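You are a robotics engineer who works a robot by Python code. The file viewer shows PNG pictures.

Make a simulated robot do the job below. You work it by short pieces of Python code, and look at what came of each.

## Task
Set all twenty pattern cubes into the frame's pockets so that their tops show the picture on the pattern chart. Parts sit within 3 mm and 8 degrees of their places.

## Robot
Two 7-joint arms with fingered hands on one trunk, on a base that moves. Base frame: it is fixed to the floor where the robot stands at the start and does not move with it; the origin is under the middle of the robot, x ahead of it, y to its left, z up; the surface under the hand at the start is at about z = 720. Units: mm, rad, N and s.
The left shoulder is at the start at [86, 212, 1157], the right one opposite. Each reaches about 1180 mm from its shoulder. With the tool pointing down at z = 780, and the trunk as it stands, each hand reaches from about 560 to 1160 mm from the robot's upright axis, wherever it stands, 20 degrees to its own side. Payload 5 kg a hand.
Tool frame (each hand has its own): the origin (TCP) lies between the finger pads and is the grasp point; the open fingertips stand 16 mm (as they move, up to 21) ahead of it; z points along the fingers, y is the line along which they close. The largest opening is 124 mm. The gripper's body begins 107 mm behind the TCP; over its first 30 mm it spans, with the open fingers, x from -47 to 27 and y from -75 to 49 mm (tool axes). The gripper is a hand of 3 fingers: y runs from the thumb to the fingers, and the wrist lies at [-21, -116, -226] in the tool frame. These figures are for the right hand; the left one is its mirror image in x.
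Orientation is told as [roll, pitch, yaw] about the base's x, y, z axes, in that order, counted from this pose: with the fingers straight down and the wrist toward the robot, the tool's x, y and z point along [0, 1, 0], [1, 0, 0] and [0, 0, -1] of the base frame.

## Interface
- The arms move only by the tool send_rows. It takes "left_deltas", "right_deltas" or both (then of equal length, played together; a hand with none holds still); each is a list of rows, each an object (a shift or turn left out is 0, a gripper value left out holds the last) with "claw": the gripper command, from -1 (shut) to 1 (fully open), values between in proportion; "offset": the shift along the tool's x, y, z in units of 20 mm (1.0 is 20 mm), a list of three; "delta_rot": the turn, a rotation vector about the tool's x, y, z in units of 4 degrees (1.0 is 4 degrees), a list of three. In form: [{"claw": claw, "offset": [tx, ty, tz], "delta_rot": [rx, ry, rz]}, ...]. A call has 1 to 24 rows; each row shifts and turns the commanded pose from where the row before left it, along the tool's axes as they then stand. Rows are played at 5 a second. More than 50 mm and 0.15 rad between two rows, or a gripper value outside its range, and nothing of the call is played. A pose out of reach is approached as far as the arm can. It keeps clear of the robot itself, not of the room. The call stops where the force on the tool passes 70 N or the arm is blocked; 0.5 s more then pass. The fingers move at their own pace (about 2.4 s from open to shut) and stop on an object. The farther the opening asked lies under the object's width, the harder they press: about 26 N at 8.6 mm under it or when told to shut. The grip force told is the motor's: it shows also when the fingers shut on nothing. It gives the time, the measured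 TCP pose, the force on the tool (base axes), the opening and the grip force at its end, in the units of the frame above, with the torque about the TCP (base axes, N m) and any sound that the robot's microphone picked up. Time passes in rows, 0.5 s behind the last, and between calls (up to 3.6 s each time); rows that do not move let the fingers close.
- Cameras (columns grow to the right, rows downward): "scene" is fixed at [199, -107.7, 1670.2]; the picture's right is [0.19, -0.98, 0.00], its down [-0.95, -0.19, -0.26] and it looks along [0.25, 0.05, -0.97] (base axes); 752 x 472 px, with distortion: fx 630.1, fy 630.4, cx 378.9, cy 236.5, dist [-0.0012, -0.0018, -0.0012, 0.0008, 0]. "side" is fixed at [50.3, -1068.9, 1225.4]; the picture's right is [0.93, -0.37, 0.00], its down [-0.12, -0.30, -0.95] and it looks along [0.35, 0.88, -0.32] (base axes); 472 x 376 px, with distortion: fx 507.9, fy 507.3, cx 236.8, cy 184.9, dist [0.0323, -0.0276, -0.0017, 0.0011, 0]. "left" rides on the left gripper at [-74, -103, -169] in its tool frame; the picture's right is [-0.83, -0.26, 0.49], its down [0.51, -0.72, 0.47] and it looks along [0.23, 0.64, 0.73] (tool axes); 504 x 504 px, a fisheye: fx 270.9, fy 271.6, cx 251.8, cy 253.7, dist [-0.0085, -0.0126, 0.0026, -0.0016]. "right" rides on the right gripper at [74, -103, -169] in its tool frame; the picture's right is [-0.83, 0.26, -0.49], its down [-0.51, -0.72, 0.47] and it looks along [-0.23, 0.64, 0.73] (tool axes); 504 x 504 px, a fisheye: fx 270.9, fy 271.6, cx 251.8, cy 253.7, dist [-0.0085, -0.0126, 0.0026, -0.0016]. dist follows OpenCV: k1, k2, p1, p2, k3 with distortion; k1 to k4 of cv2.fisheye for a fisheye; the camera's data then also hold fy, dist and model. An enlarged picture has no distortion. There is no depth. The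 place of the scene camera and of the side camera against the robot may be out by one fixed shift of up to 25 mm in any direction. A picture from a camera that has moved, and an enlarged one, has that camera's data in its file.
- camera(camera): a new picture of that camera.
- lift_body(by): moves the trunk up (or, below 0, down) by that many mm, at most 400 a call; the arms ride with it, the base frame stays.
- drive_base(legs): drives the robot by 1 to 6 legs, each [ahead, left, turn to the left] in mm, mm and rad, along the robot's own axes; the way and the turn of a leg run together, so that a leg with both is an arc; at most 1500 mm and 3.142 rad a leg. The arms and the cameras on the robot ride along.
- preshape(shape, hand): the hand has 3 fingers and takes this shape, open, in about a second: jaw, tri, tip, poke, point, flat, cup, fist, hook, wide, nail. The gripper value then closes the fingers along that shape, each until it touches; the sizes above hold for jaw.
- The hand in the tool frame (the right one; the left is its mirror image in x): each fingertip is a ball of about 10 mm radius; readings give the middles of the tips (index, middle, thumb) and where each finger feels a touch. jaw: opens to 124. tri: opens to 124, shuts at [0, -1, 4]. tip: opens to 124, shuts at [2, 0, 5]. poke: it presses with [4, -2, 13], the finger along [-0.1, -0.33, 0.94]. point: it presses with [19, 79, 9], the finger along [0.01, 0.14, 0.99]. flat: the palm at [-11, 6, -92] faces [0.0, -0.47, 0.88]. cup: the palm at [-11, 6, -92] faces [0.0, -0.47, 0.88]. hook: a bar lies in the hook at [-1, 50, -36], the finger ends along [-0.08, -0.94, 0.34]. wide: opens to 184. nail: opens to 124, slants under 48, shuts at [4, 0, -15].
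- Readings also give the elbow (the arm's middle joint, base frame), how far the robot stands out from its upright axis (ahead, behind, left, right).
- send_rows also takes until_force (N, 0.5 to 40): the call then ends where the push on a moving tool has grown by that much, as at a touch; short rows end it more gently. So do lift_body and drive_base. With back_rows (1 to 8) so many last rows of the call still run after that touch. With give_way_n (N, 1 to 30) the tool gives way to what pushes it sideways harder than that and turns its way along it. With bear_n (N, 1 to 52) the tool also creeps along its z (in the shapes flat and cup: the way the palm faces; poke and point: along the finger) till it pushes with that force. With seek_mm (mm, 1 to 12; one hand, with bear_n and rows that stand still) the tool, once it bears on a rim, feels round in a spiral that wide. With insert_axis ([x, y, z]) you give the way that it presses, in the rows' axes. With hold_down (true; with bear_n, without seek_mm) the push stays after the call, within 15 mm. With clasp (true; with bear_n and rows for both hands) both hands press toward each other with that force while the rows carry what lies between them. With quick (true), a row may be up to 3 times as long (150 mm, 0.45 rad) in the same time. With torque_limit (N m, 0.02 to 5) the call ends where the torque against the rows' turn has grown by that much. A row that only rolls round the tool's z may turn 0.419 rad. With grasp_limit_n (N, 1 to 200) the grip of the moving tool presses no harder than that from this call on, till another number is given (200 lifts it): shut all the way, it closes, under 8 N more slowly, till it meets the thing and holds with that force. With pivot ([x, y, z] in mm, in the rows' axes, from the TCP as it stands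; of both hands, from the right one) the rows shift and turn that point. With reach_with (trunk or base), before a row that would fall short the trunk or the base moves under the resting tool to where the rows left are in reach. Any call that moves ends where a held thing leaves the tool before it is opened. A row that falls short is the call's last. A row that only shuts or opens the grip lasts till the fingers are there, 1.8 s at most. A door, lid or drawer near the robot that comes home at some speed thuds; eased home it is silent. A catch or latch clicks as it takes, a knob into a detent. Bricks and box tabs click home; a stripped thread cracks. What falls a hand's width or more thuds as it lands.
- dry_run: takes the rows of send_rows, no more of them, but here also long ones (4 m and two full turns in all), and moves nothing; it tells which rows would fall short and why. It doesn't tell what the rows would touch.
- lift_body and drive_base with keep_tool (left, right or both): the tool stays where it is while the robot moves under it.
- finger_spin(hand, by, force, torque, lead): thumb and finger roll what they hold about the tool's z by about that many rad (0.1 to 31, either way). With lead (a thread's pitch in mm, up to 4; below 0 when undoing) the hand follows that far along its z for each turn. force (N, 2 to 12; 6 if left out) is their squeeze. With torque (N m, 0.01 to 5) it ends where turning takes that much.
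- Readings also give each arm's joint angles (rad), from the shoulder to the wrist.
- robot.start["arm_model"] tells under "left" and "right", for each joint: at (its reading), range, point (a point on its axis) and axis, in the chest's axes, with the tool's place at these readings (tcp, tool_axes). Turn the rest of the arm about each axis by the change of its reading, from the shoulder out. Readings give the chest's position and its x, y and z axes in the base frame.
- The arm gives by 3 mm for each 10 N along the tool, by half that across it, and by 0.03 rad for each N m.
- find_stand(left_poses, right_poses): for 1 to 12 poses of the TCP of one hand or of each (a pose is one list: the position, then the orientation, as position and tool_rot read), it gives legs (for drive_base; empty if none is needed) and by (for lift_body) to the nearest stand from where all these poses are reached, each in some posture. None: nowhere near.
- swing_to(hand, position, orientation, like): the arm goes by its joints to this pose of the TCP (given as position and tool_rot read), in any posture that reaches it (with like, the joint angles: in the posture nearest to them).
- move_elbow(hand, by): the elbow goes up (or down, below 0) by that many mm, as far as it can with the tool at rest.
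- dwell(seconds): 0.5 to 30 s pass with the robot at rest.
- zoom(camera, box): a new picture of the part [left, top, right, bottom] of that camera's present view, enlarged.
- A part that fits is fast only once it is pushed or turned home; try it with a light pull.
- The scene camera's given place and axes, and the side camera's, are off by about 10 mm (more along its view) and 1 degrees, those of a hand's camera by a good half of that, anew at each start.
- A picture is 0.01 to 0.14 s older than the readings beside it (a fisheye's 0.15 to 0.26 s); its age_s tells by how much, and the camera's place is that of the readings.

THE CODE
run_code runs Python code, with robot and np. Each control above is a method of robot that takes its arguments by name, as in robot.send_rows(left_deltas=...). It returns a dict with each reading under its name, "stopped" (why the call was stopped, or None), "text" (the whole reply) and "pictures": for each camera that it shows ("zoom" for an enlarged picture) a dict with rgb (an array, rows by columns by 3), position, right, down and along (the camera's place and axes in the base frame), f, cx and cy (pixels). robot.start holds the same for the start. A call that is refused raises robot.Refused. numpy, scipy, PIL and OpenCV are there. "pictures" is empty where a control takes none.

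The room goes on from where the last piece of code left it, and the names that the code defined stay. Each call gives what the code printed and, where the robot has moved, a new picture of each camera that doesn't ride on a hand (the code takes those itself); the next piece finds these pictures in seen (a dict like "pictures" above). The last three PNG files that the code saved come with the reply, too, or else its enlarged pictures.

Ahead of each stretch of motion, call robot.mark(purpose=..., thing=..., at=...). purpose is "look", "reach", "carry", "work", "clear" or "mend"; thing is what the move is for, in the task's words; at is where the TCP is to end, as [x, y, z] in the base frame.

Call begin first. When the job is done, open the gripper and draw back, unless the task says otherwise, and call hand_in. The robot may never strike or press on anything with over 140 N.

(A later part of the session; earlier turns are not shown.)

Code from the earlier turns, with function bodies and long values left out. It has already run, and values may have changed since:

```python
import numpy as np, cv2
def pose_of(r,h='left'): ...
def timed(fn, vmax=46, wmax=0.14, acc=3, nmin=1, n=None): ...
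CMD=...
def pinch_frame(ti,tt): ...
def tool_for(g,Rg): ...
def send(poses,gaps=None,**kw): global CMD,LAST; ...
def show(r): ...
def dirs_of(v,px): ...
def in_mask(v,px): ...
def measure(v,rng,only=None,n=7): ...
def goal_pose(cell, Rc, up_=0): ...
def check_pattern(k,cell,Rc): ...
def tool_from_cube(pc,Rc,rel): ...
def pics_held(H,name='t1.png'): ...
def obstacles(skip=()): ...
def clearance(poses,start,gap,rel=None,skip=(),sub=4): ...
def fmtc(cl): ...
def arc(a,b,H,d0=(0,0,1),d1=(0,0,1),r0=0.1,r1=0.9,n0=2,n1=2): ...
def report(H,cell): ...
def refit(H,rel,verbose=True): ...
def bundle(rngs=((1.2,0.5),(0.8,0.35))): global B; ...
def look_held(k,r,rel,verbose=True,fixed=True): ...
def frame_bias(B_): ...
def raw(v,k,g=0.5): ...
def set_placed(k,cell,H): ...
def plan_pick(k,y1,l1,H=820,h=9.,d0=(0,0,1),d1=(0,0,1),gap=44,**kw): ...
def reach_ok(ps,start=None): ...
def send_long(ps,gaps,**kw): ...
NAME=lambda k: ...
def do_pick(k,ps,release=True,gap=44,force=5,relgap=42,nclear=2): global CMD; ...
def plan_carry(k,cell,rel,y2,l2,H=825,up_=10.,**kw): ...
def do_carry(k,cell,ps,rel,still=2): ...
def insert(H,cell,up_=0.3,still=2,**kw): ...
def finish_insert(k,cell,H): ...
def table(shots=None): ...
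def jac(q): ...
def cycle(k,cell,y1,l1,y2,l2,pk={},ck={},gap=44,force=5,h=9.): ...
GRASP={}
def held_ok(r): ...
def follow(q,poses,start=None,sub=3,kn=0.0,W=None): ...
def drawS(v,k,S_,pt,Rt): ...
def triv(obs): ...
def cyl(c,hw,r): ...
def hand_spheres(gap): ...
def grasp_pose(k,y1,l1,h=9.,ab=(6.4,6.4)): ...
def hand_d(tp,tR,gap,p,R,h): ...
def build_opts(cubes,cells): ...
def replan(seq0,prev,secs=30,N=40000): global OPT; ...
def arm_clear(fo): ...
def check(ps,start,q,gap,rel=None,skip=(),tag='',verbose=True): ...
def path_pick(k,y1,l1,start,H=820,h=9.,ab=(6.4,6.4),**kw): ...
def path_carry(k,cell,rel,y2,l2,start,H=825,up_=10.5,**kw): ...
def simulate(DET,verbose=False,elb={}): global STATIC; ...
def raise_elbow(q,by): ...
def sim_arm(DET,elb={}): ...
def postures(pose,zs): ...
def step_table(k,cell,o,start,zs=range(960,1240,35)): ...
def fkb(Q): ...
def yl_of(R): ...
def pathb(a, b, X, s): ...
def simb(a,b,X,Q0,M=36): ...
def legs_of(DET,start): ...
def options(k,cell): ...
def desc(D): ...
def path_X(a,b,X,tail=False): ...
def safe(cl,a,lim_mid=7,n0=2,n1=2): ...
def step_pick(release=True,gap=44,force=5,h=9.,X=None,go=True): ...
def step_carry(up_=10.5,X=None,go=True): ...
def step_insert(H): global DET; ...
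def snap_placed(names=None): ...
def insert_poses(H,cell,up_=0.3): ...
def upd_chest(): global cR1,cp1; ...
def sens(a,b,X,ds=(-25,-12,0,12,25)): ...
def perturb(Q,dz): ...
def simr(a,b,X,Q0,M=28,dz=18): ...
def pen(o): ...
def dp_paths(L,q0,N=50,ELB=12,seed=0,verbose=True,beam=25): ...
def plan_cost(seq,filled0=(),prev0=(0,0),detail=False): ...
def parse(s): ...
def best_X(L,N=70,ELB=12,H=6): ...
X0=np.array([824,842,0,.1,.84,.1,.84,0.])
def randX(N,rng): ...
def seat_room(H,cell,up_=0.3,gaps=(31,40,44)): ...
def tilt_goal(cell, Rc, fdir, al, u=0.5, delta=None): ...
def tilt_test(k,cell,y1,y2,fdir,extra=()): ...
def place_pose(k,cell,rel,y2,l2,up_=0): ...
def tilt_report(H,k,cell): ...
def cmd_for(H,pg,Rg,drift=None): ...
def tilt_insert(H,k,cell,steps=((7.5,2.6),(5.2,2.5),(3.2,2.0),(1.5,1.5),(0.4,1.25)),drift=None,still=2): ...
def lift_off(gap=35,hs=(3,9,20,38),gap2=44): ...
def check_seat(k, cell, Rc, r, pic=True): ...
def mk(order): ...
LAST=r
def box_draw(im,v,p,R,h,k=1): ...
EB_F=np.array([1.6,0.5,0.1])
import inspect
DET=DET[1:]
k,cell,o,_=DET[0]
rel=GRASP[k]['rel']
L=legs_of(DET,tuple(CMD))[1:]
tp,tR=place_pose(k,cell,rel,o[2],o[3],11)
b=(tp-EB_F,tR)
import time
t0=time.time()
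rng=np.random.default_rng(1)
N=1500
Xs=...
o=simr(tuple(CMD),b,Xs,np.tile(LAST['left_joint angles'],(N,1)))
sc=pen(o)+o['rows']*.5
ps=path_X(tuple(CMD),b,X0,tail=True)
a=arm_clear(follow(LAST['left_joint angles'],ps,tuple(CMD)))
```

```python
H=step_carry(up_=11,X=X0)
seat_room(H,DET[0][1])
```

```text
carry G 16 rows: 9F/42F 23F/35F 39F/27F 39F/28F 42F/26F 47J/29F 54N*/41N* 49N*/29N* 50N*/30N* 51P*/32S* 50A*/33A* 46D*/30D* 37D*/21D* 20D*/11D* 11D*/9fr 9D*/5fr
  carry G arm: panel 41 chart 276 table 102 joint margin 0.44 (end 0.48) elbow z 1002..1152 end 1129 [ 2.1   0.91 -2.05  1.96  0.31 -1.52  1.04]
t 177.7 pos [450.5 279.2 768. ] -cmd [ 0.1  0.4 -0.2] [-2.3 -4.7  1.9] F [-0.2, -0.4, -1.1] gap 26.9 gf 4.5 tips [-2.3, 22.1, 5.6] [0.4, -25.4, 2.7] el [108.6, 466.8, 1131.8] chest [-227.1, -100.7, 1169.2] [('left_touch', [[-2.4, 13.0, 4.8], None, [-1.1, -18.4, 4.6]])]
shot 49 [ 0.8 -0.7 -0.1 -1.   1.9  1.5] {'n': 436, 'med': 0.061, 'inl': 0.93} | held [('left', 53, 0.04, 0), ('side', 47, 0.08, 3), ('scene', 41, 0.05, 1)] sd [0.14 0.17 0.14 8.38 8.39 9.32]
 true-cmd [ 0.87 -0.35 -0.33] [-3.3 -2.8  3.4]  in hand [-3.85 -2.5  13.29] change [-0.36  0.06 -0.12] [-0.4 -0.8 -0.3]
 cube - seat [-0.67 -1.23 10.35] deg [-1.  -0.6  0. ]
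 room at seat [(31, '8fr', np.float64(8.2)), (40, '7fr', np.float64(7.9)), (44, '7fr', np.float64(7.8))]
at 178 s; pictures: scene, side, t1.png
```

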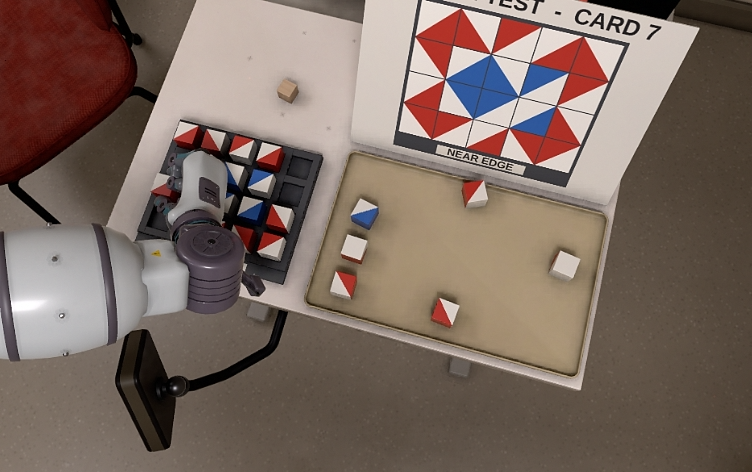

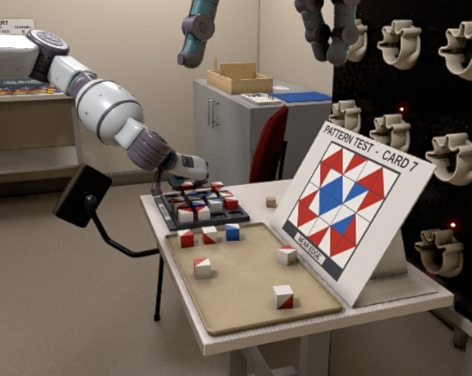

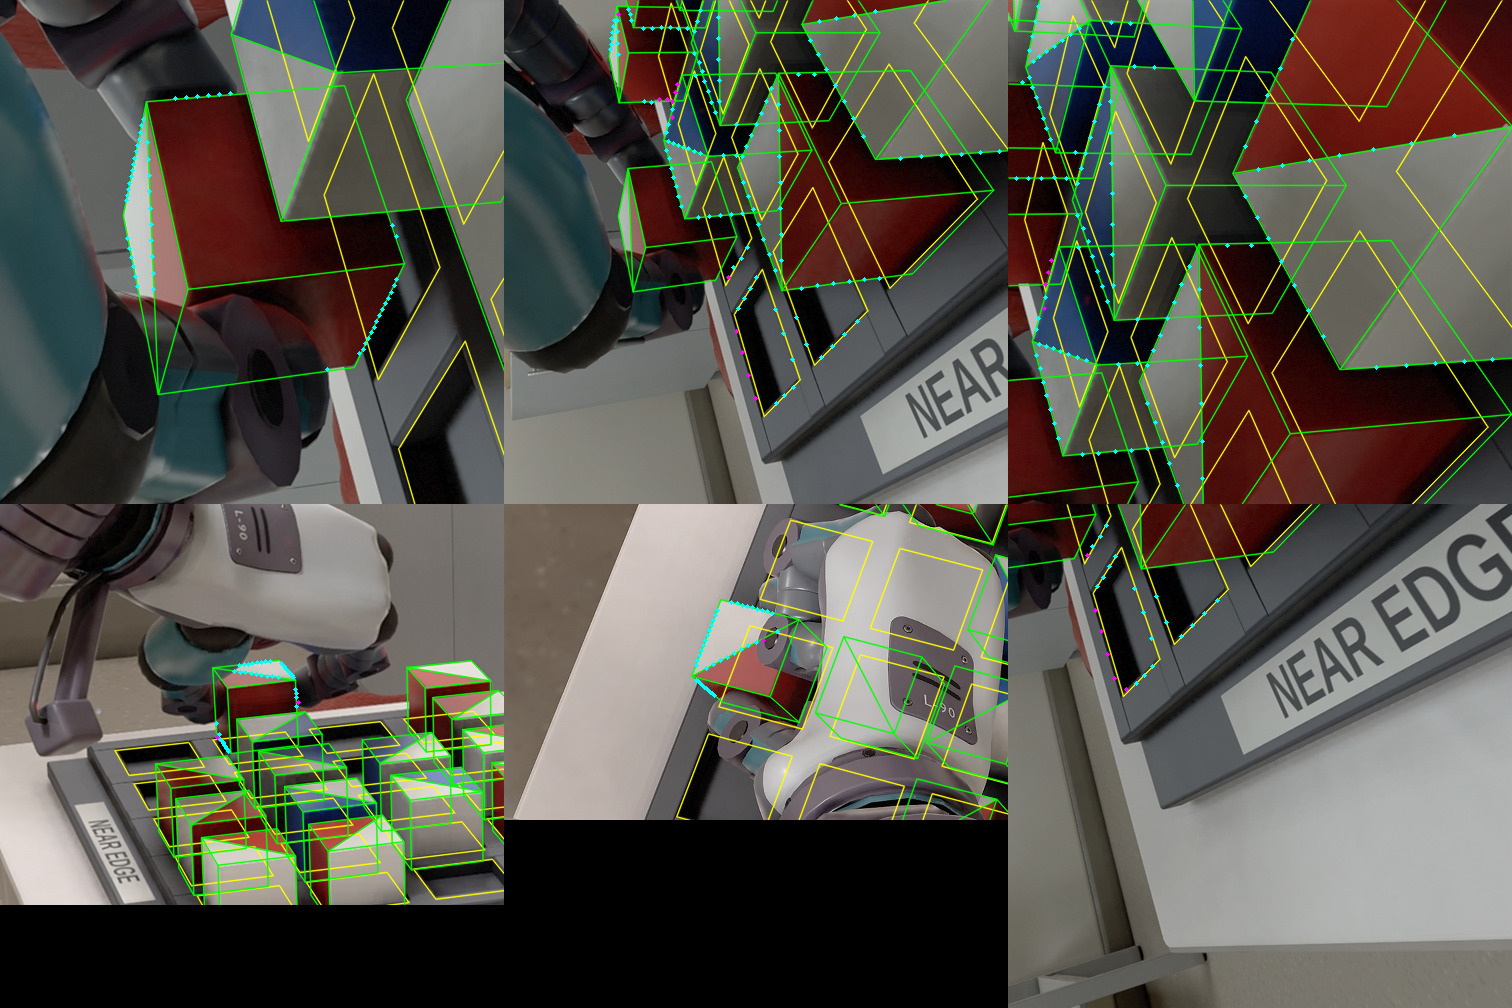

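```python
p,R=pose_of(LAST); cam=p+R@np.array([-74,-103,-169.]); print(cam)
assert cam[2]-11>790 or cam[0]<345
DRIFT=np.array([0.3,0.4,0.])
ok,H2=step_insert(H); print(ok)
```

```text
[330.187 112.36  816.325]
t 179.3 pos [452.3 278.  758.4] -cmd [ 1.4 -1.5  0.4] [ -1.8 -10.    2. ] F [-0.1, -0.3, -1.0] gap 26.9 gf 5.0 tips [-2.3, 22.1, 5.6] [0.4, -25.4, 2.7] el [113.9, 461.0, 1123.4] chest [-227.0, -100.8, 1169.2] [('left_touch', [[-1.7, 13.7, 4.4], None, [-0.4, -17.7, 4.4]])]
 mean force [0.11, 0.31, -0.16]
shot 50 [ 0.3  1.1 -0.7 -1.8  0.6  1.3] {'n': 317, 'med': 0.059, 'inl': 0.93} | held [('left', 30, 0.04, 0), ('side', 27, 0.07, 0), ('scene', 44, 0.02, 0)] sd [ 0.17  0.18  0.16  9.14  9.86 10.43]
 true-cmd [ 1.63 -0.39 -0.33] [-3.6 -9.4  3.3]  in hand [-3.88 -2.27 13.33] change [-0.02  0.23  0.04] [-0.1 -0.1  0.1]
 cube - seat [ 0.77 -0.45  0.26] deg [-0.1 -0.3 -0.2]
SEATED
True
at 179 s; pictures: scene, side, t1.png
```

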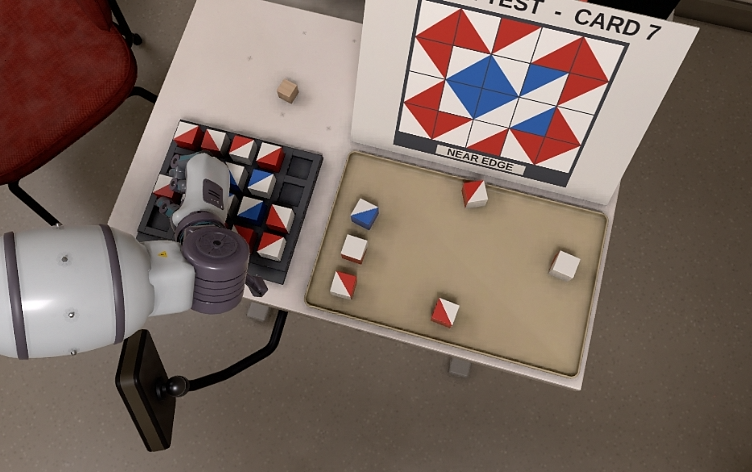

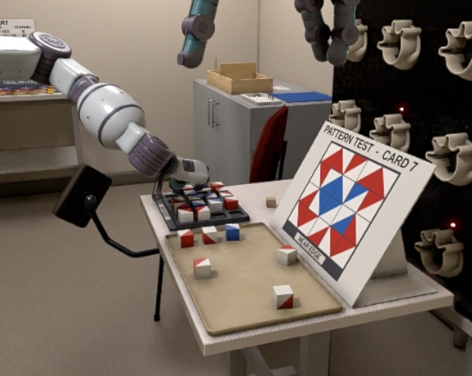

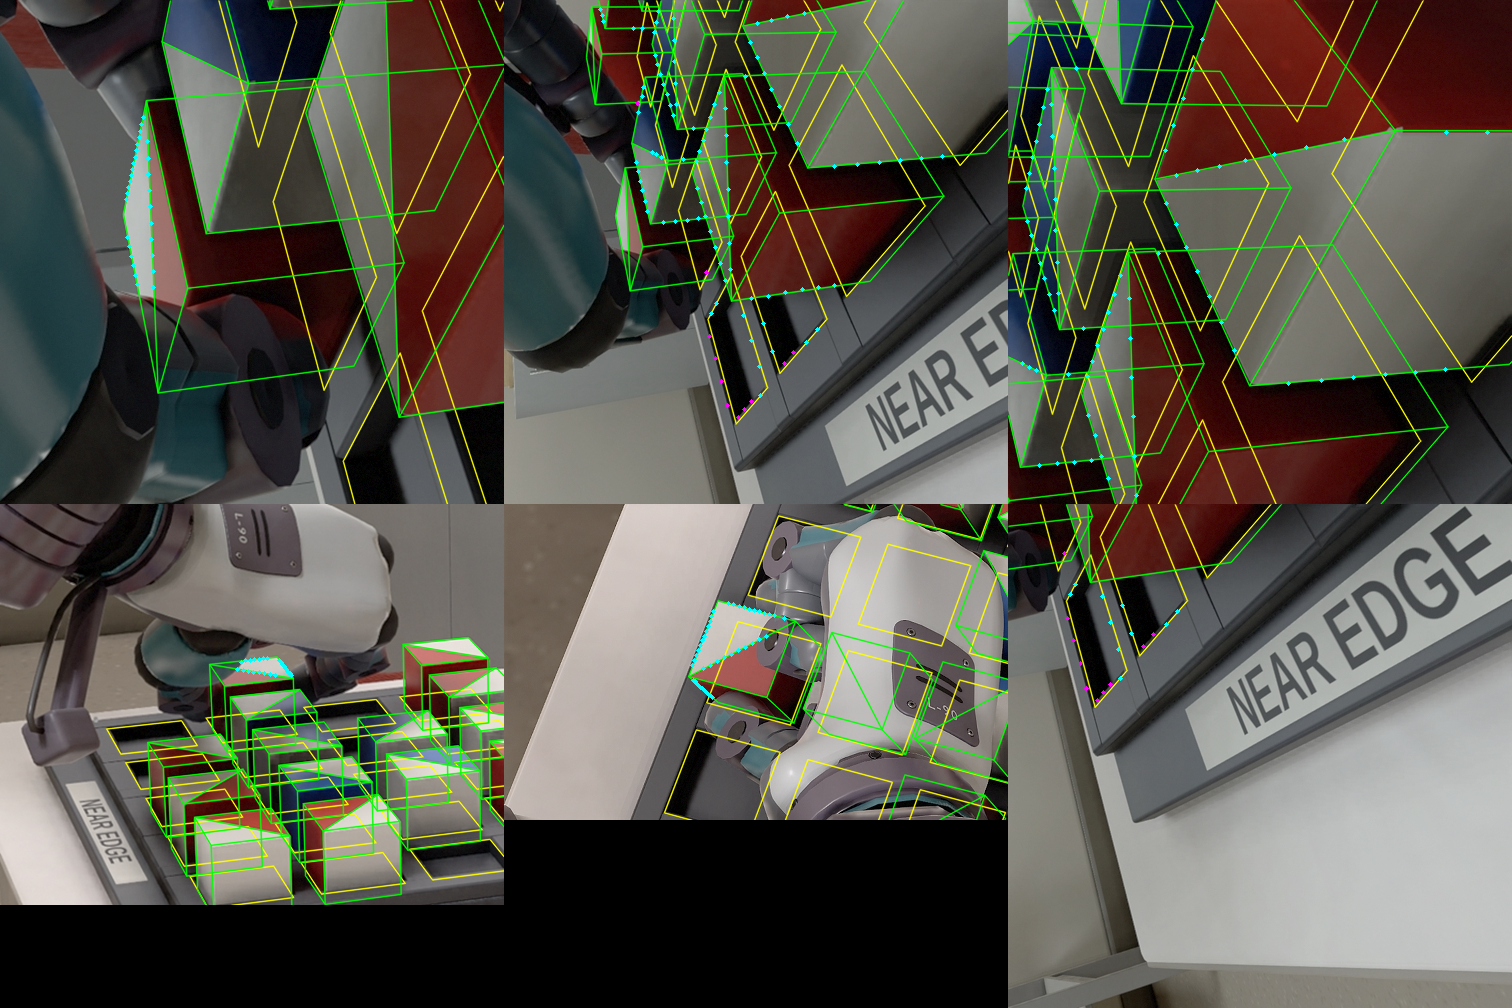

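```python
print(DET[0]); upd_chest()
k,cell,o,_=DET[0]; L=legs_of(DET,tuple(CMD))
bp=dp_paths(L,LAST['left_joint angles'],N=100,ELB=12)
Xp=[h for h in bp[2] if h[0]!='elbow'][0][1]
oo=sens(L[0][1],L[0][2],Xp,ds=(-40,-25,-12,0,12,25))
step_pick(X=Xp,go=False)
```

```text
('I', (3, 0), (-14, 42, -94, -48, 0, (6.4, 6.4), 0, (9, 9)), 0)
cost 84.11876829628814
('pick I', [863.0, 857.0, -18.0], [974.59, 46.95, 150.61, 0.41, -0.56, 16.52, 32.67])
('carry I', [896.0, 847.0, 25.0], [1103.65, 45.8, 150.37, 0.37, -0.34, 22.85, 6.31])
('pick F', [824.0, 842.0, 0.0], [1058.92, 94.95, 131.3, 0.3, -0.36, 9.0, 62.01])
('carry F', [824.0, 842.0, 0.0], [1047.3, 153.06, 131.16, 0.4, -1.08, 7.59, 25.47])
('pick O', [824.0, 842.0, 0.0], [1073.32, 100.9, 243.64, 0.37, -0.76, 8.24, 61.81])
('carry O', [824.0, 842.0, 0.0], [1050.32, 105.7, 243.49, 0.39, -0.8, 8.97, 19.19])
('pick C', [826.0, 863.0, 37.0], [1072.9, 121.41, 123.63, 0.34, -0.32, 19.56, 51.31])
('carry C', [824.0, 842.0, 0.0], [1124.12, 56.11, 123.41, 0.32, -0.76, 11.33, 15.93])
('pick J', [851.0, 863.0, 11.0], [1055.31, 45.28, 218.25, 0.32, -0.22, 10.15, 31.85])
('carry J', [852.0, 847.0, 6.0], [1132.99, 45.07, 136.97, 0.34, -0.25, 15.53, 55.94])
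('pick Q', [824.0, 842.0, 0.0], [1058.68, 108.46, 131.81, 0.4, -1.35, 8.81, 42.45])
('carry Q', [824.0, 842.0, 0.0], [1126.63, 110.13, 165.68, 0.4, -0.77, 12.15, 22.94])
 sens {'el': [936.85, 951.23, 965.1, 974.48, 983.56, 994.79], 'dp': [25.3, 40.32, 53.9, 62.72, 71.19, 81.57], 'mg': [0.4, 0.41, 0.43, 0.43, 0.43, 0.39], 'w6': [-0.65, -0.63, -0.61, -0.59, -0.58, -0.56]}
pick I 19 rows: 4G* 11G* 35G* 53D* 60B* 65B* 69E* 72M* 79M* 80J 80J 92J 85Q 86Q 89Q 57I 26I 5I 4I
  pick I arm: panel 62 chart 217 table 81 joint margin 0.43 (end 0.81) elbow z 974..1157 end 974 [ 1.72  0.4  -1.57  1.64  0.67 -0.59  1.63]
at 179 s; pictures: none, as the robot has not moved
```

```python
G=step_pick(X=Xp)
```

```text
pick I 19 rows: 4G* 11G* 35G* 53D* 60B* 65B* 69E* 72M* 79M* 80J 80J 92J 85Q 86Q 89Q 57I 26I 5I 4I
  pick I arm: panel 62 chart 217 table 81 joint margin 0.43 (end 0.81) elbow z 974..1157 end 974 [ 1.72  0.4  -1.57  1.64  0.67 -0.59  1.63]
t 186.1 pos [ 455.6 -324.8  750.4] -cmd [ 4.1 -0.6  2.3] [ 1.6 -5.7  6.1] F [-0.5, 0.5, 1.5] gap 24.4 gf 5.1 tips [-2.0, 20.6, 5.6] [0.4, -27.2, 3.8] el [201.0, 263.2, 972.7] chest [-227.9, -101.4, 1170.4] [('left_touch', [[-1.1, 14.4, 5.0], None, [-1.4, -17.9, 4.2]])]
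shot 51 [-0.6  0.5 -1.1  0.1 -0.  -0. ] None | held [('left', 56, 0.04, 0), ('side', 40, 0.05, 0), ('scene', 48, 0.04, 1)] sd [ 0.13  0.12  0.14  9.97 11.91  7.29]
 true-cmd [ 3.44 -0.05  1.2 ] [ 1.7 -5.8  6.1]  in hand [-0.75 -3.13 13.49] change [ 0.61 -0.77  0.56] [-0.2  0.4  0.8]
at 186 s; pictures: scene, side, 556_zoom.png, 557_zoom.png, 558_zoom.png
```

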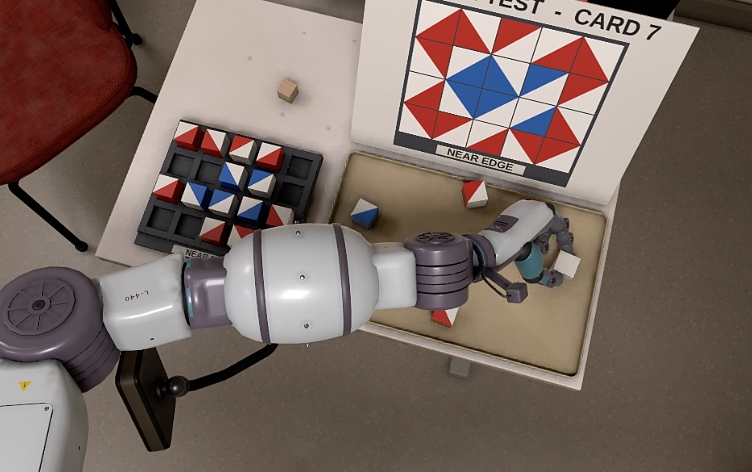

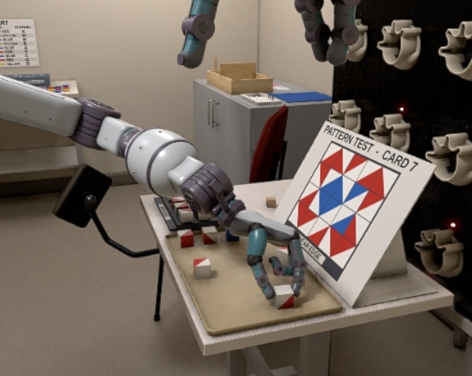

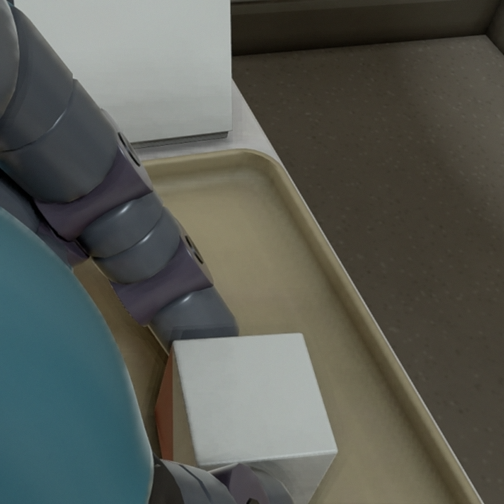

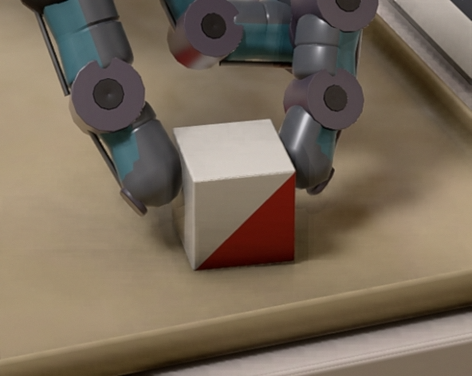

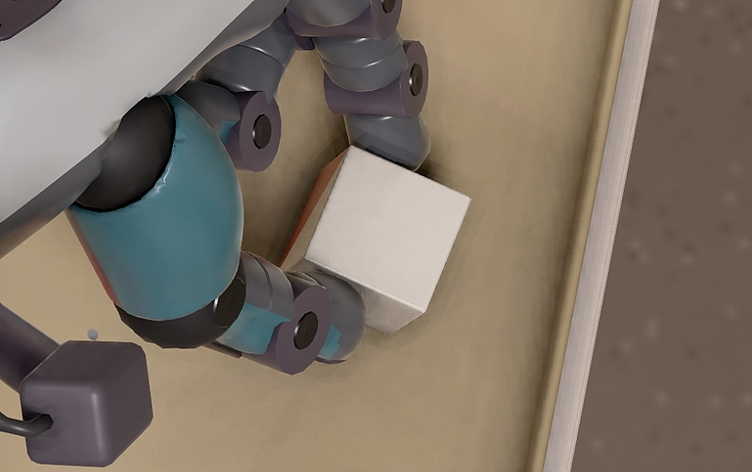

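```python
upd_chest()
k,cell,o,_=DET[0]; rel=GRASP[k]['rel']; L=legs_of(DET,tuple(CMD))[1:]
tp,tR=place_pose(k,cell,rel,o[2],o[3],11); b=(tp-EB_F,tR); L[0]=(L[0][0],tuple(CMD),b)
bp=dp_paths(L,LAST['left_joint angles'],N=200,ELB=12)
Xp=[h for h in bp[2] if h[0]!='elbow'][0][1]; print(Xp.round(2))
oo=sens(L[0][1],L[0][2],Xp,ds=(-25,-12,0,12,25))
step_carry(up_=11,X=Xp,go=False)
ps=path_X(tuple(CMD),b,Xp,tail=True); fo=follow(LAST['left_joint angles'],ps,tuple(CMD)); a=arm_clear(fo)
for f,aa in zip(fo,a): print(f[0].round(2),aa.round(2))
```

```text
cost 76.23230423697277
('carry I', [870.0, 888.0, 21.0], [1100.93, 43.21, 150.38, 0.39, -0.34, 22.09, 7.51])
('pick F', [828.0, 842.0, -3.0], [1046.42, 94.92, 131.3, 0.32, -0.37, 9.02, 59.8])
('carry F', [824.0, 842.0, 0.0], [1038.56, 142.2, 131.16, 0.44, -1.11, 7.59, 25.79])
('pick O', [824.0, 842.0, 0.0], [1058.12, 93.29, 243.64, 0.41, -0.8, 8.24, 60.56])
('carry O', [824.0, 842.0, 0.0], [1042.37, 99.18, 243.49, 0.43, -0.84, 8.97, 19.57])
('pick C', [872.0, 848.0, -16.0], [1045.32, 91.81, 123.58, 0.36, -0.44, 16.98, 87.86])
('carry C', [824.0, 842.0, 0.0], [1112.86, 56.11, 123.41, 0.32, -0.77, 11.33, 15.22])
('pick J', [824.0, 843.0, -3.0], [1056.12, 43.6, 218.16, 0.34, -0.24, 8.0, 41.66])
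('carry J', [843.0, 873.0, -20.0], [1146.43, 45.01, 137.06, 0.34, -0.24, 14.21, 62.73])
('pick Q', [824.0, 842.0, 0.0], [1074.64, 115.84, 131.81, 0.41, -1.33, 8.81, 42.44])
('carry Q', [824.0, 842.0, 0.0], [1137.13, 117.55, 165.68, 0.41, -0.73, 12.15, 22.5])
[869.62 888.21  21.39   0.19   0.76   0.48   0.78  -0.87]
 sens {'el': [1094.15, 1097.07, 1099.77, 1102.26, 1104.85], 'dp': [38.03, 49.68, 60.58, 71.27, 83.21], 'mg': [0.46, 0.44, 0.42, 0.4, 0.39], 'w6': [-0.4, -0.39, -0.39, -0.38, -0.3]}
carry I 26 rows: 14ta/16ri 32ta/20ri 63ta/49ri 93ta/91ri 98C/93C 99/91C 99/95C 99/92J 99/88J 99/88J 99/86J 95N*/81N* 94N*/75N* 93N*/74N* 92P*/72P* 90P*/71P* 89B*/70P* 87B*/69A* 86B*/69A* 84D*/68D* 80B*/66D* 71B*/56D* 46D*/27G* 29D*/16G* 20fr/9fr 16fr/5fr
  carry I arm: panel 69 chart 207 table 96 joint margin 0.43 (end 0.43) elbow z 981..1116 end 1098 [ 1.4   1.43 -1.27  1.88  2.43 -0.39 -2.3 ]
[ 1.73  0.41 -1.56  1.65  0.69 -0.61  1.62] [ 69.81 224.72  96.27   0.81 981.19]
[ 1.77  0.42 -1.55  1.69  0.73 -0.63  1.61] [ 88.81 239.46 125.28   0.83 998.4 ]
[ 1.82  0.48 -1.55  1.74  0.8  -0.64  1.59] [ 115.7   257.08  156.78    0.77 1024.29]
[ 1.93  0.56 -1.64  1.73  1.1  -0.51  1.31] [ 149.51  248.92  177.9     0.78 1070.01]
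[ 2.    0.62 -1.71  1.7   1.55 -0.44  0.84] [ 162.43  235.45  187.7     0.81 1099.29]
[ 1.94  0.68 -1.6   1.65  1.87 -0.57  0.4 ] [ 158.81  220.93  194.12    0.86 1080.78]
[ 1.88  0.71 -1.5   1.59  2.04 -0.73  0.12] [ 160.2   210.9   196.01    0.83 1065.08]
[ 1.85  0.74 -1.43  1.52  2.15 -0.9  -0.09] [ 167.4   207.9   195.29    0.71 1057.81]
[ 1.84  0.75 -1.4   1.45  2.22 -1.06 -0.25] [ 175.46  211.38  195.98    0.64 1055.91]
[ 1.86  0.78 -1.4   1.46  2.19 -1.13 -0.35] [ 187.51  231.92  210.      0.67 1066.04]
[ 1.88  0.82 -1.4   1.49  2.14 -1.15 -0.44] [ 196.27  255.67  223.24    0.72 1075.41]
[ 1.89  0.86 -1.4   1.54  2.08 -1.15 -0.52] [ 202.34  281.37  234.62    0.78 1083.26]
[ 1.9   0.91 -1.39  1.6   2.02 -1.14 -0.6 ] [ 206.06  307.89  243.52    0.84 1089.34]
[ 1.9   0.96 -1.39  1.66  1.97 -1.1  -0.68] [ 208.78  334.82  249.77    0.85 1093.78]
[ 1.89  1.02 -1.38  1.72  1.91 -1.06 -0.76] [ 210.38  362.2   253.29    0.79 1096.84]
[ 1.87  1.08 -1.37  1.79  1.87 -1.   -0.85] [ 207.42  387.95  253.94    0.73 1098.73]
[ 1.85  1.14 -1.36  1.84  1.83 -0.93 -0.95] [ 205.24  412.48  252.07    0.67 1100.08]
[ 1.81  1.2  -1.34  1.89  1.81 -0.84 -1.07] [ 204.52  437.08  247.59    0.62 1101.56]
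[ 1.76  1.27 -1.33  1.94  1.82 -0.74 -1.21] [ 205.95  459.89  240.87    0.58 1103.62]
[ 1.71  1.33 -1.32  1.96  1.86 -0.63 -1.4 ] [ 203.17  481.71  230.93    0.55 1106.64]
[ 1.63  1.39 -1.3   1.98  1.99 -0.52 -1.66] [ 189.47  502.95  209.79    0.54 1110.43]
[ 1.55  1.45 -1.28  1.97  2.17 -0.43 -1.94] [ 182.18  526.03  185.06    0.54 1116.35]
[ 1.47  1.46 -1.27  1.92  2.34 -0.42 -2.15] [ 178.03  535.31  151.56    0.53 1114.04]
[ 1.42  1.44 -1.27  1.89  2.4  -0.4  -2.25] [ 163.65  527.11  122.22    0.46 1104.4 ]
[ 1.4   1.43 -1.27  1.88  2.42 -0.39 -2.28] [ 157.55  522.95  111.02    0.44 1099.87]
[ 1.4   1.43 -1.27  1.88  2.43 -0.39 -2.3 ] [ 155.55  521.57  107.28    0.43 1098.3 ]
at 186 s; pictures: none, as the robot has not moved
```

```python
H=step_carry(up_=11,X=Xp)
seat_room(H,DET[0][1])
```

```text
carry I 26 rows: 14ta/16ri 32ta/20ri 63ta/49ri 93ta/91ri 98C/93C 99/91C 99/95C 99/92J 99/88J 99/88J 99/86J 95N*/81N* 94N*/75N* 93N*/74N* 92P*/72P* 90P*/71P* 89B*/70P* 87B*/69A* 86B*/69A* 84D*/68D* 80B*/66D* 71B*/56D* 46D*/27G* 29D*/16G* 20fr/9fr 16fr/5fr
  carry I arm: panel 69 chart 207 table 96 joint margin 0.43 (end 0.43) elbow z 981..1116 end 1098 [ 1.4   1.43 -1.27  1.88  2.43 -0.39 -2.3 ]
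t 192.5 pos [392.6 287.2 766. ] -cmd [-1.1 -0.9 -0.4] [-3.3 -3.7 -0.8] F [-0.3, 0.5, -0.2] gap 27.3 gf 5.2 tips [-1.6, 21.3, 4.5] [-1.6, -26.9, 3.2] el [-128.4, 578.0, 1095.5] chest [-227.9, -101.4, 1170.1] [('left_touch', [[-2.1, 13.9, 4.8], None, [-1.1, -18.4, 3.8]])]
shot 52 [ 0.4  0.5  0.3  0.4 -0.5 -0.3] {'n': 243, 'med': 0.153, 'inl': 0.82} | held [('left', 69, 0.09, 3), ('side', 62, 0.05, 0), ('scene', 51, 0.05, 2)] sd [0.09 0.1  0.1  7.42 6.62 7.15]
 true-cmd [-0.64 -0.38 -0.14] [-2.9 -4.2 -1.1]  in hand [-0.76 -2.64 14.16] change [-0.01  0.49  0.67] [ 0.6 -0.4 -0.3]
 cube - seat [-1.74 -1.46 10.37] deg [0.1 0.2 0.5]
 room at seat [(31, '6fr', np.float64(6.3)), (40, '6fr', np.float64(6.0)), (44, '6fr', np.float64(6.3))]
at 193 s; pictures: scene, side, t1.png
```

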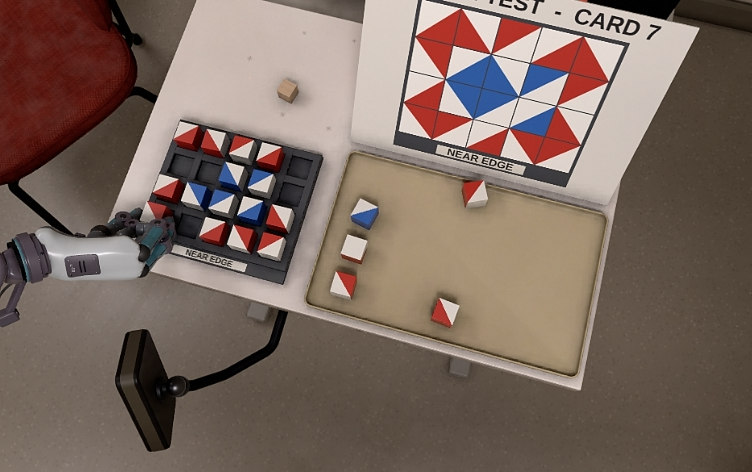

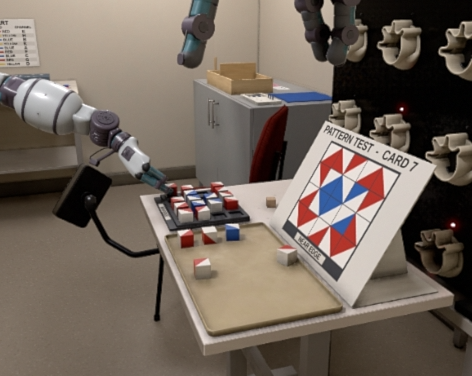

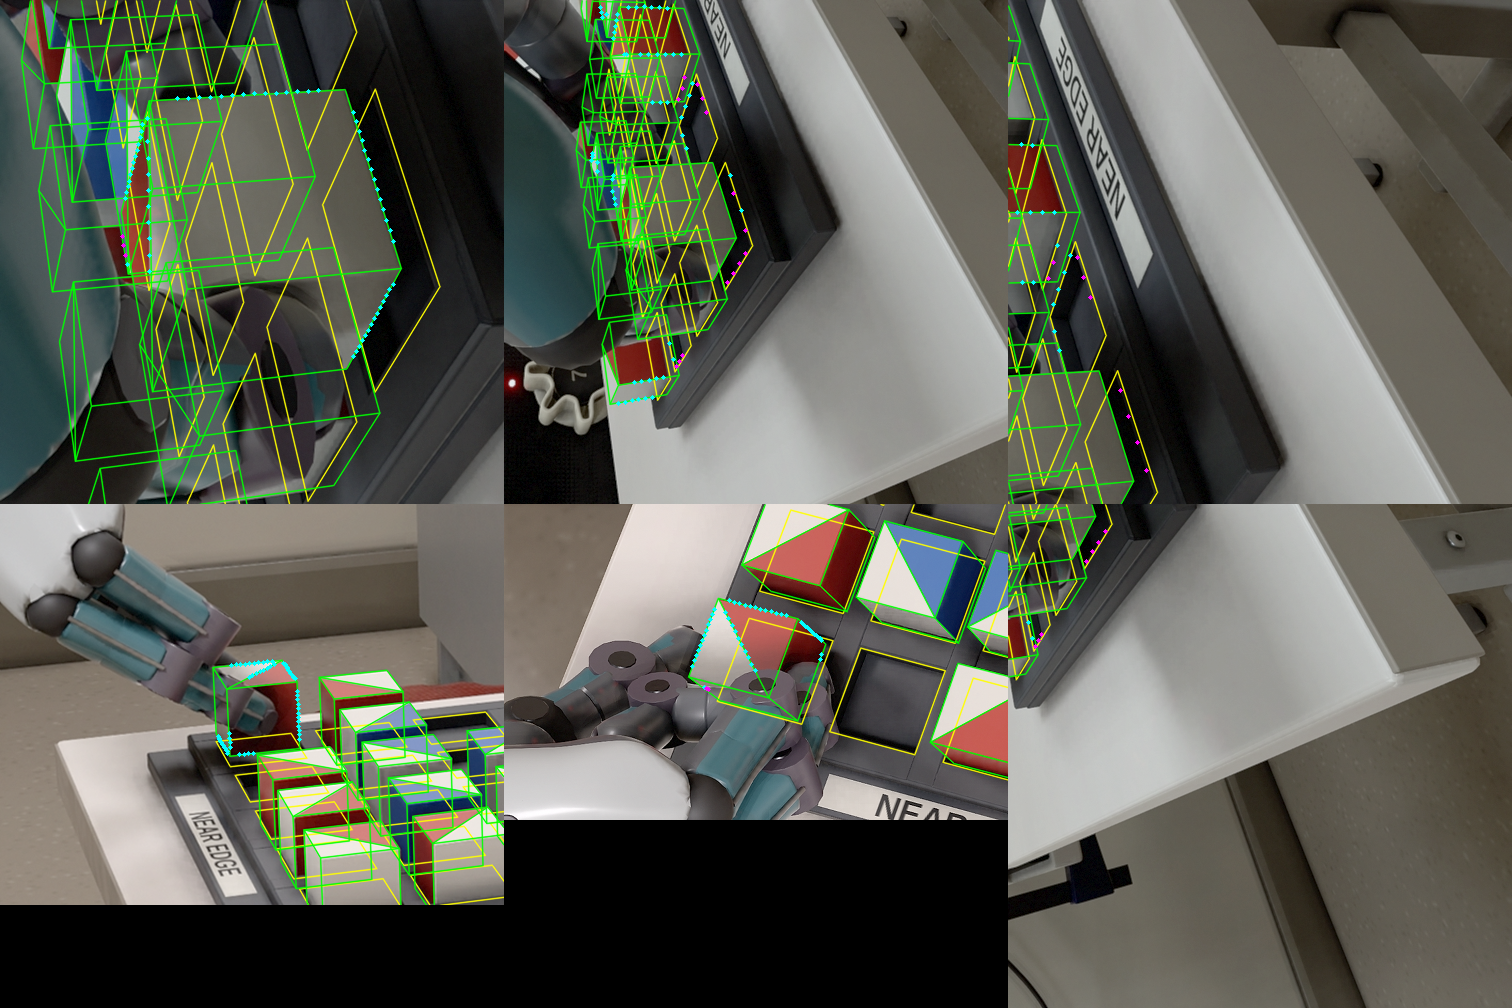

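```python
DRIFT=np.array([0.7,0.0,0.])
ok,H2=step_insert(H); print(ok)
```

```text
t 194.1 pos [395.  289.  755.5] -cmd [ 0.3 -0.7 -0.8] [-0.7 -0.5 -1.2] F [0.1, 0.0, -0.5] gap 27.3 gf 5.2 tips [-1.6, 21.3, 4.5] [-1.6, -26.9, 3.2] el [-130.4, 577.4, 1087.7] chest [-227.8, -101.4, 1170.1] [('left_touch', [[-1.6, 14.5, 5.4], None, [-1.2, -17.7, 4.4]])]
 mean force [-0.05, -0.02, -0.1]
shot 53 [-0.4  0.5 -0.2 -2.5 -0.2  0.8] {'n': 105, 'med': 0.124, 'inl': 0.87} | held [('left', 39, 0.08, 1), ('side', 42, 0.04, 0), ('scene', 53, 0.06, 2)] sd [0.1  0.12 0.12 8.65 8.21 7.66]
 true-cmd [-0.08 -0.16 -1.02] [-3.2 -0.7 -0.4]  in hand [-0.59 -2.68 14.02] change [ 0.17 -0.04 -0.15] [ 0.5 -0.1  0.1]
 cube - seat [-0.17  0.27 -0.39] deg [0.4 0.3 0.3]
SEATED
True
at 194 s; pictures: scene, side, t1.png
```

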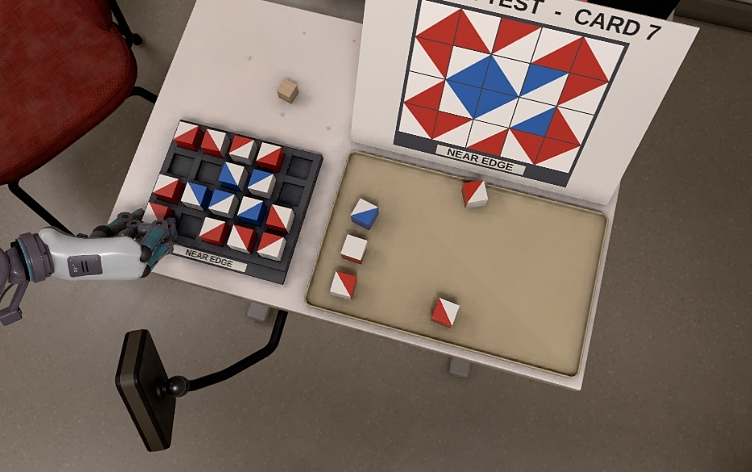

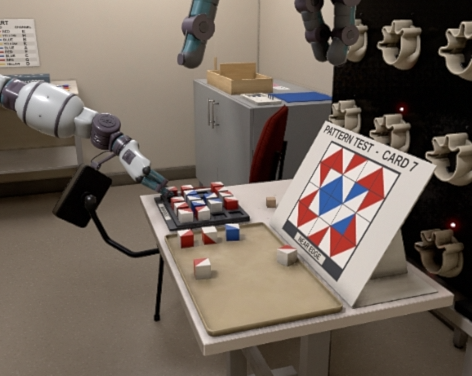

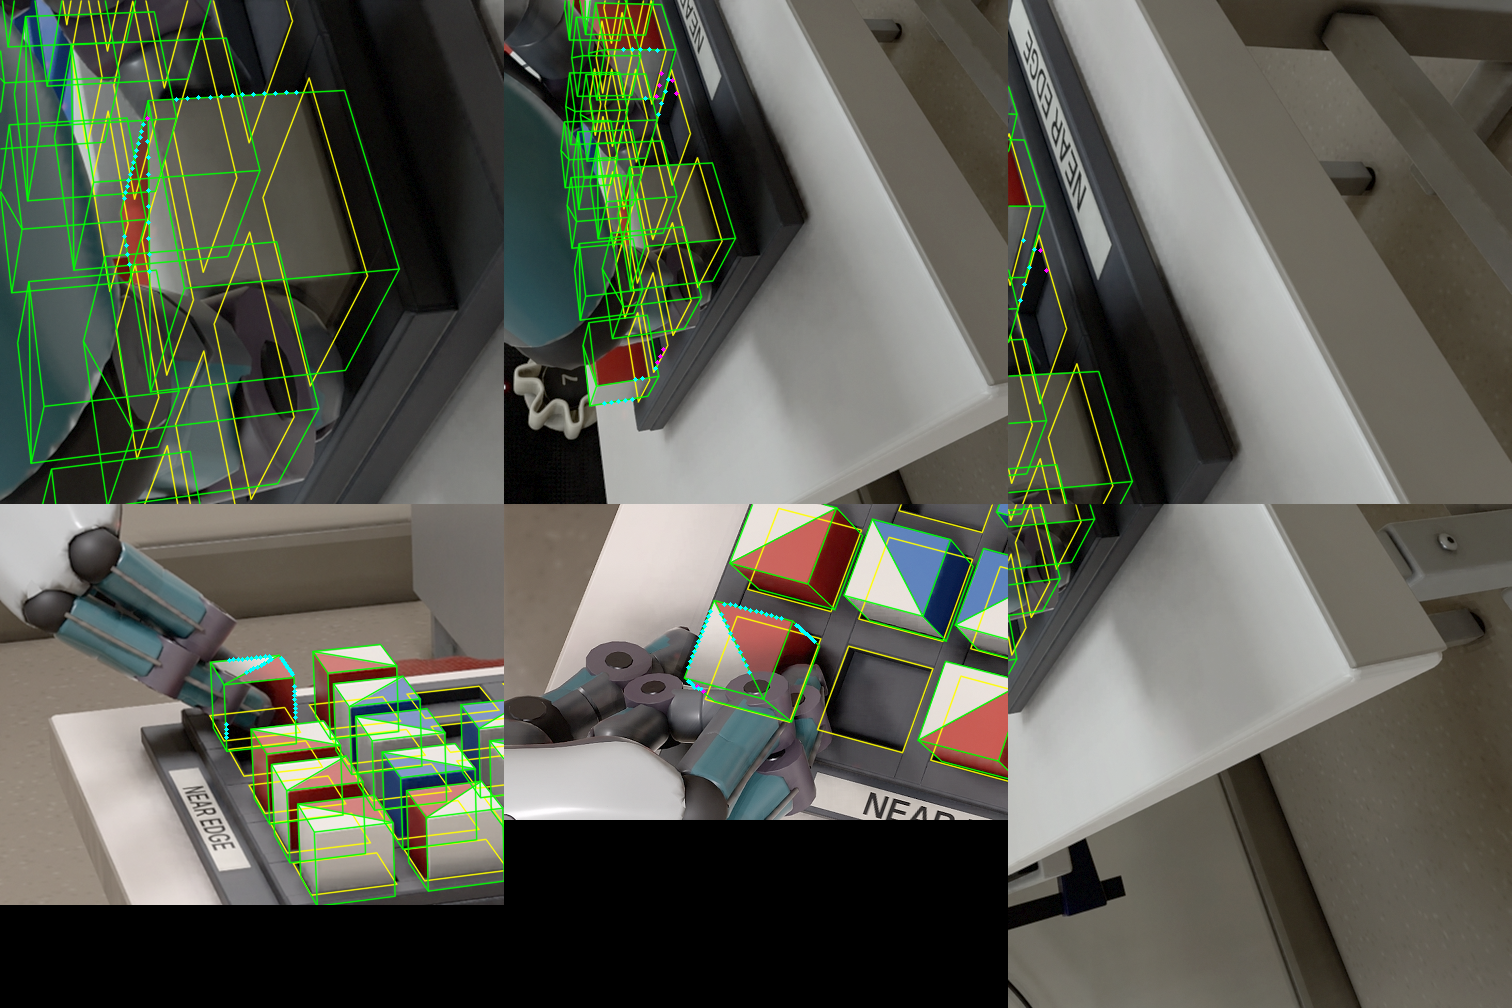

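```python
print(DET[0])
G=step_pick(h=6.3)
```

```text
('F', (1, 1), (-107, 0, -94, 0, 0, None, 0, (9, 9)), 0)
 ahead: [('pick F', 1029.33, 96.7, 0.35, -0.39), ('carry F', 1025.23, 127.21, 0.5, -1.15), ('pick O', 1036.13, 82.74, 0.48, -0.86), ('carry O', 1030.16, 88.4, 0.49, -0.89)]
pick F 11 rows: 4I* 7I* 25I* 40I* 45A* 49P* 49N* 48N* 28F 6F 3F
  pick F arm: panel 143 chart 145 table 111 joint margin 0.45 (end 0.81) elbow z 1030..1101 end 1030 [ 1.8   0.62 -1.43  1.37  1.96 -1.19 -1.25]
t 199.5 pos [472.7 -24.4 751.9] -cmd [ 2.4 -0.4 -1.2] [-1.  -3.   5.9] F [0.0, 0.4, -0.4] gap 25.4 gf 4.9 tips [-2.2, 21.3, 6.2] [0.1, -27.2, 4.0] el [177.6, 361.6, 1031.4] chest [-227.3, -100.7, 1168.8] [('left_touch', [[-2.5, 14.1, 4.4], None, [-1.0, -17.9, 3.5]])]
shot 54 [-0.5  0.3  1.   0.2  0.2 -0.4] {'n': 159, 'med': 0.112, 'inl': 0.97} | held [('left', 48, 0.09, 1), ('side', 4, 0.08, 0), ('scene', 20, 0.06, 0)] sd [ 0.17  0.16  0.26 15.33 14.68  6.7 ]
 true-cmd [ 1.82 -0.05 -0.19] [-0.8 -2.8  5.5]  in hand [-0.81 -2.42 13.44] change [ 0.08 -0.05 -0.15] [ 0.4 -0.2  1.5]
at 200 s; pictures: scene, side, 586_zoom.png, 587_zoom.png, 588_zoom.png
```

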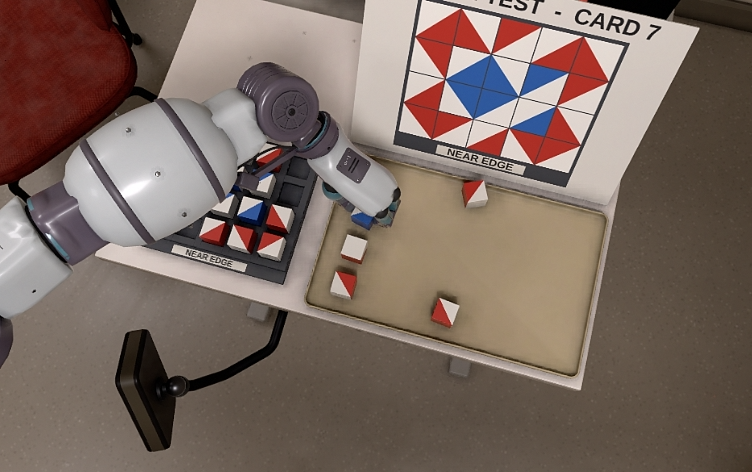

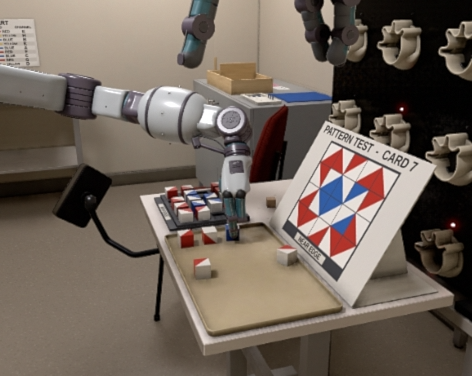

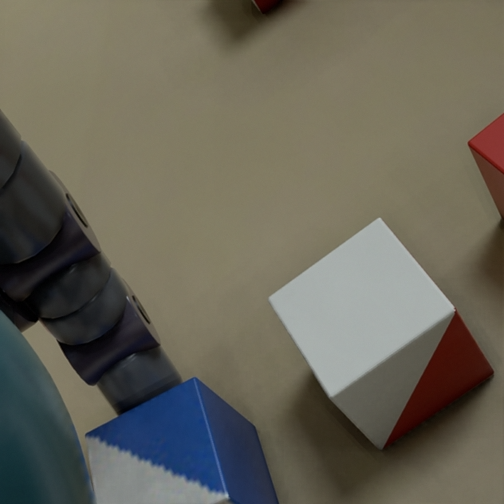

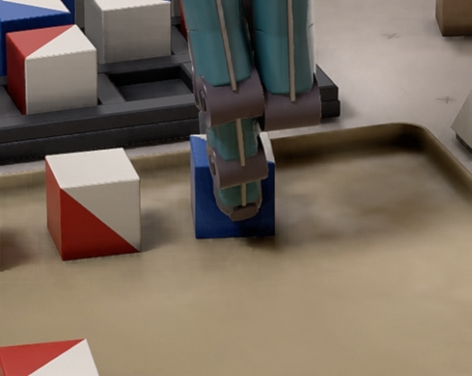

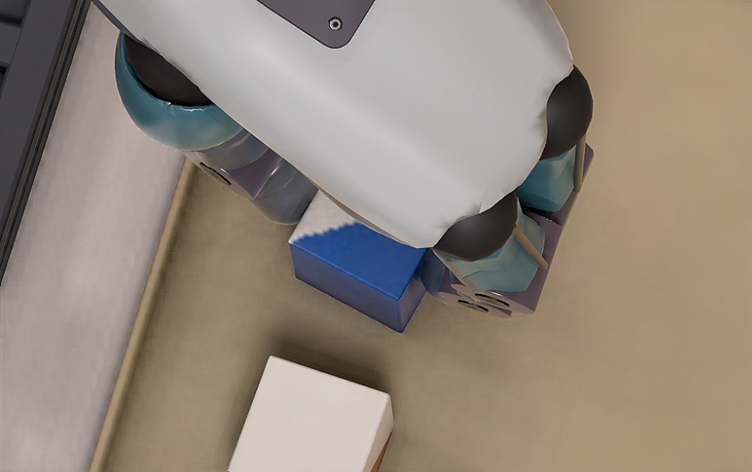

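```python
k,cell,o,_=DET[0]
H=step_carry(up_=9.5)
t=tilt_report(H,k,cell)
```

```text
ahead: [('carry F', 1026.74, 131.26, 0.48, -1.14), ('pick O', 1039.02, 84.67, 0.47, -0.85), ('carry O', 1031.43, 90.21, 0.48, -0.88), ('pick C', 1024.59, 70.35, 0.36, -0.45)]
carry F 11 rows: 15ta/21J 28ri/21J 43J/25J 49N*/33N* 46S*/34N* 46S*/35S* 44L*/33L* 37D*/22D* 17L*/12D* 7L*/7fr 4L*/3fr
  carry F arm: panel 153 chart 152 table 129 joint margin 0.54 (end 0.54) elbow z 1026..1056 end 1026 [ 1.68  0.9  -1.25  1.11  2.32 -1.35 -1.59]
t 202.3 pos [495.4 242.2 772.3] -cmd [ 2.2 -0.7 -0.2] [-4.1 -0.2  0.4] F [1.1, 0.9, -0.5] gap 25.3 gf 4.5 tips [-2.2, 21.3, 6.2] [0.1, -27.2, 4.0] el [87.6, 463.9, 1024.6] chest [-228.4, -100.1, 1171.7] [('left_touch', [[-1.9, 14.7, 5.4], None, [-1.7, -18.3, 4.9]])]
shot 55 [-0.3  0.6  0.8  1.5 -1.3  1.5] {'n': 600, 'med': 0.109, 'inl': 0.95} | held [('left', 78, 0.06, 0), ('side', 31, 0.18, 0), ('scene', 40, 0.07, 0)] sd [ 0.08  0.11  0.13 11.15  6.68  4.45]
 true-cmd [ 1.92 -0.04  0.66] [-2.7 -1.5  1.9]  in hand [-1.17 -2.45 13.66] change [-0.36 -0.03  0.22] [ 0.1  0.  -1. ]
 cube - seat [ 0.23  2.81 13.69] deg [-16.    1.2   1.1]
 low edge: {'delta': 3.25, 'side': 0.26, 'u': 9.83, 'tilt': 16.08, 'roll': 0.22, 'yaw': 1.09}
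at 202 s; pictures: scene, side, t1.png
```

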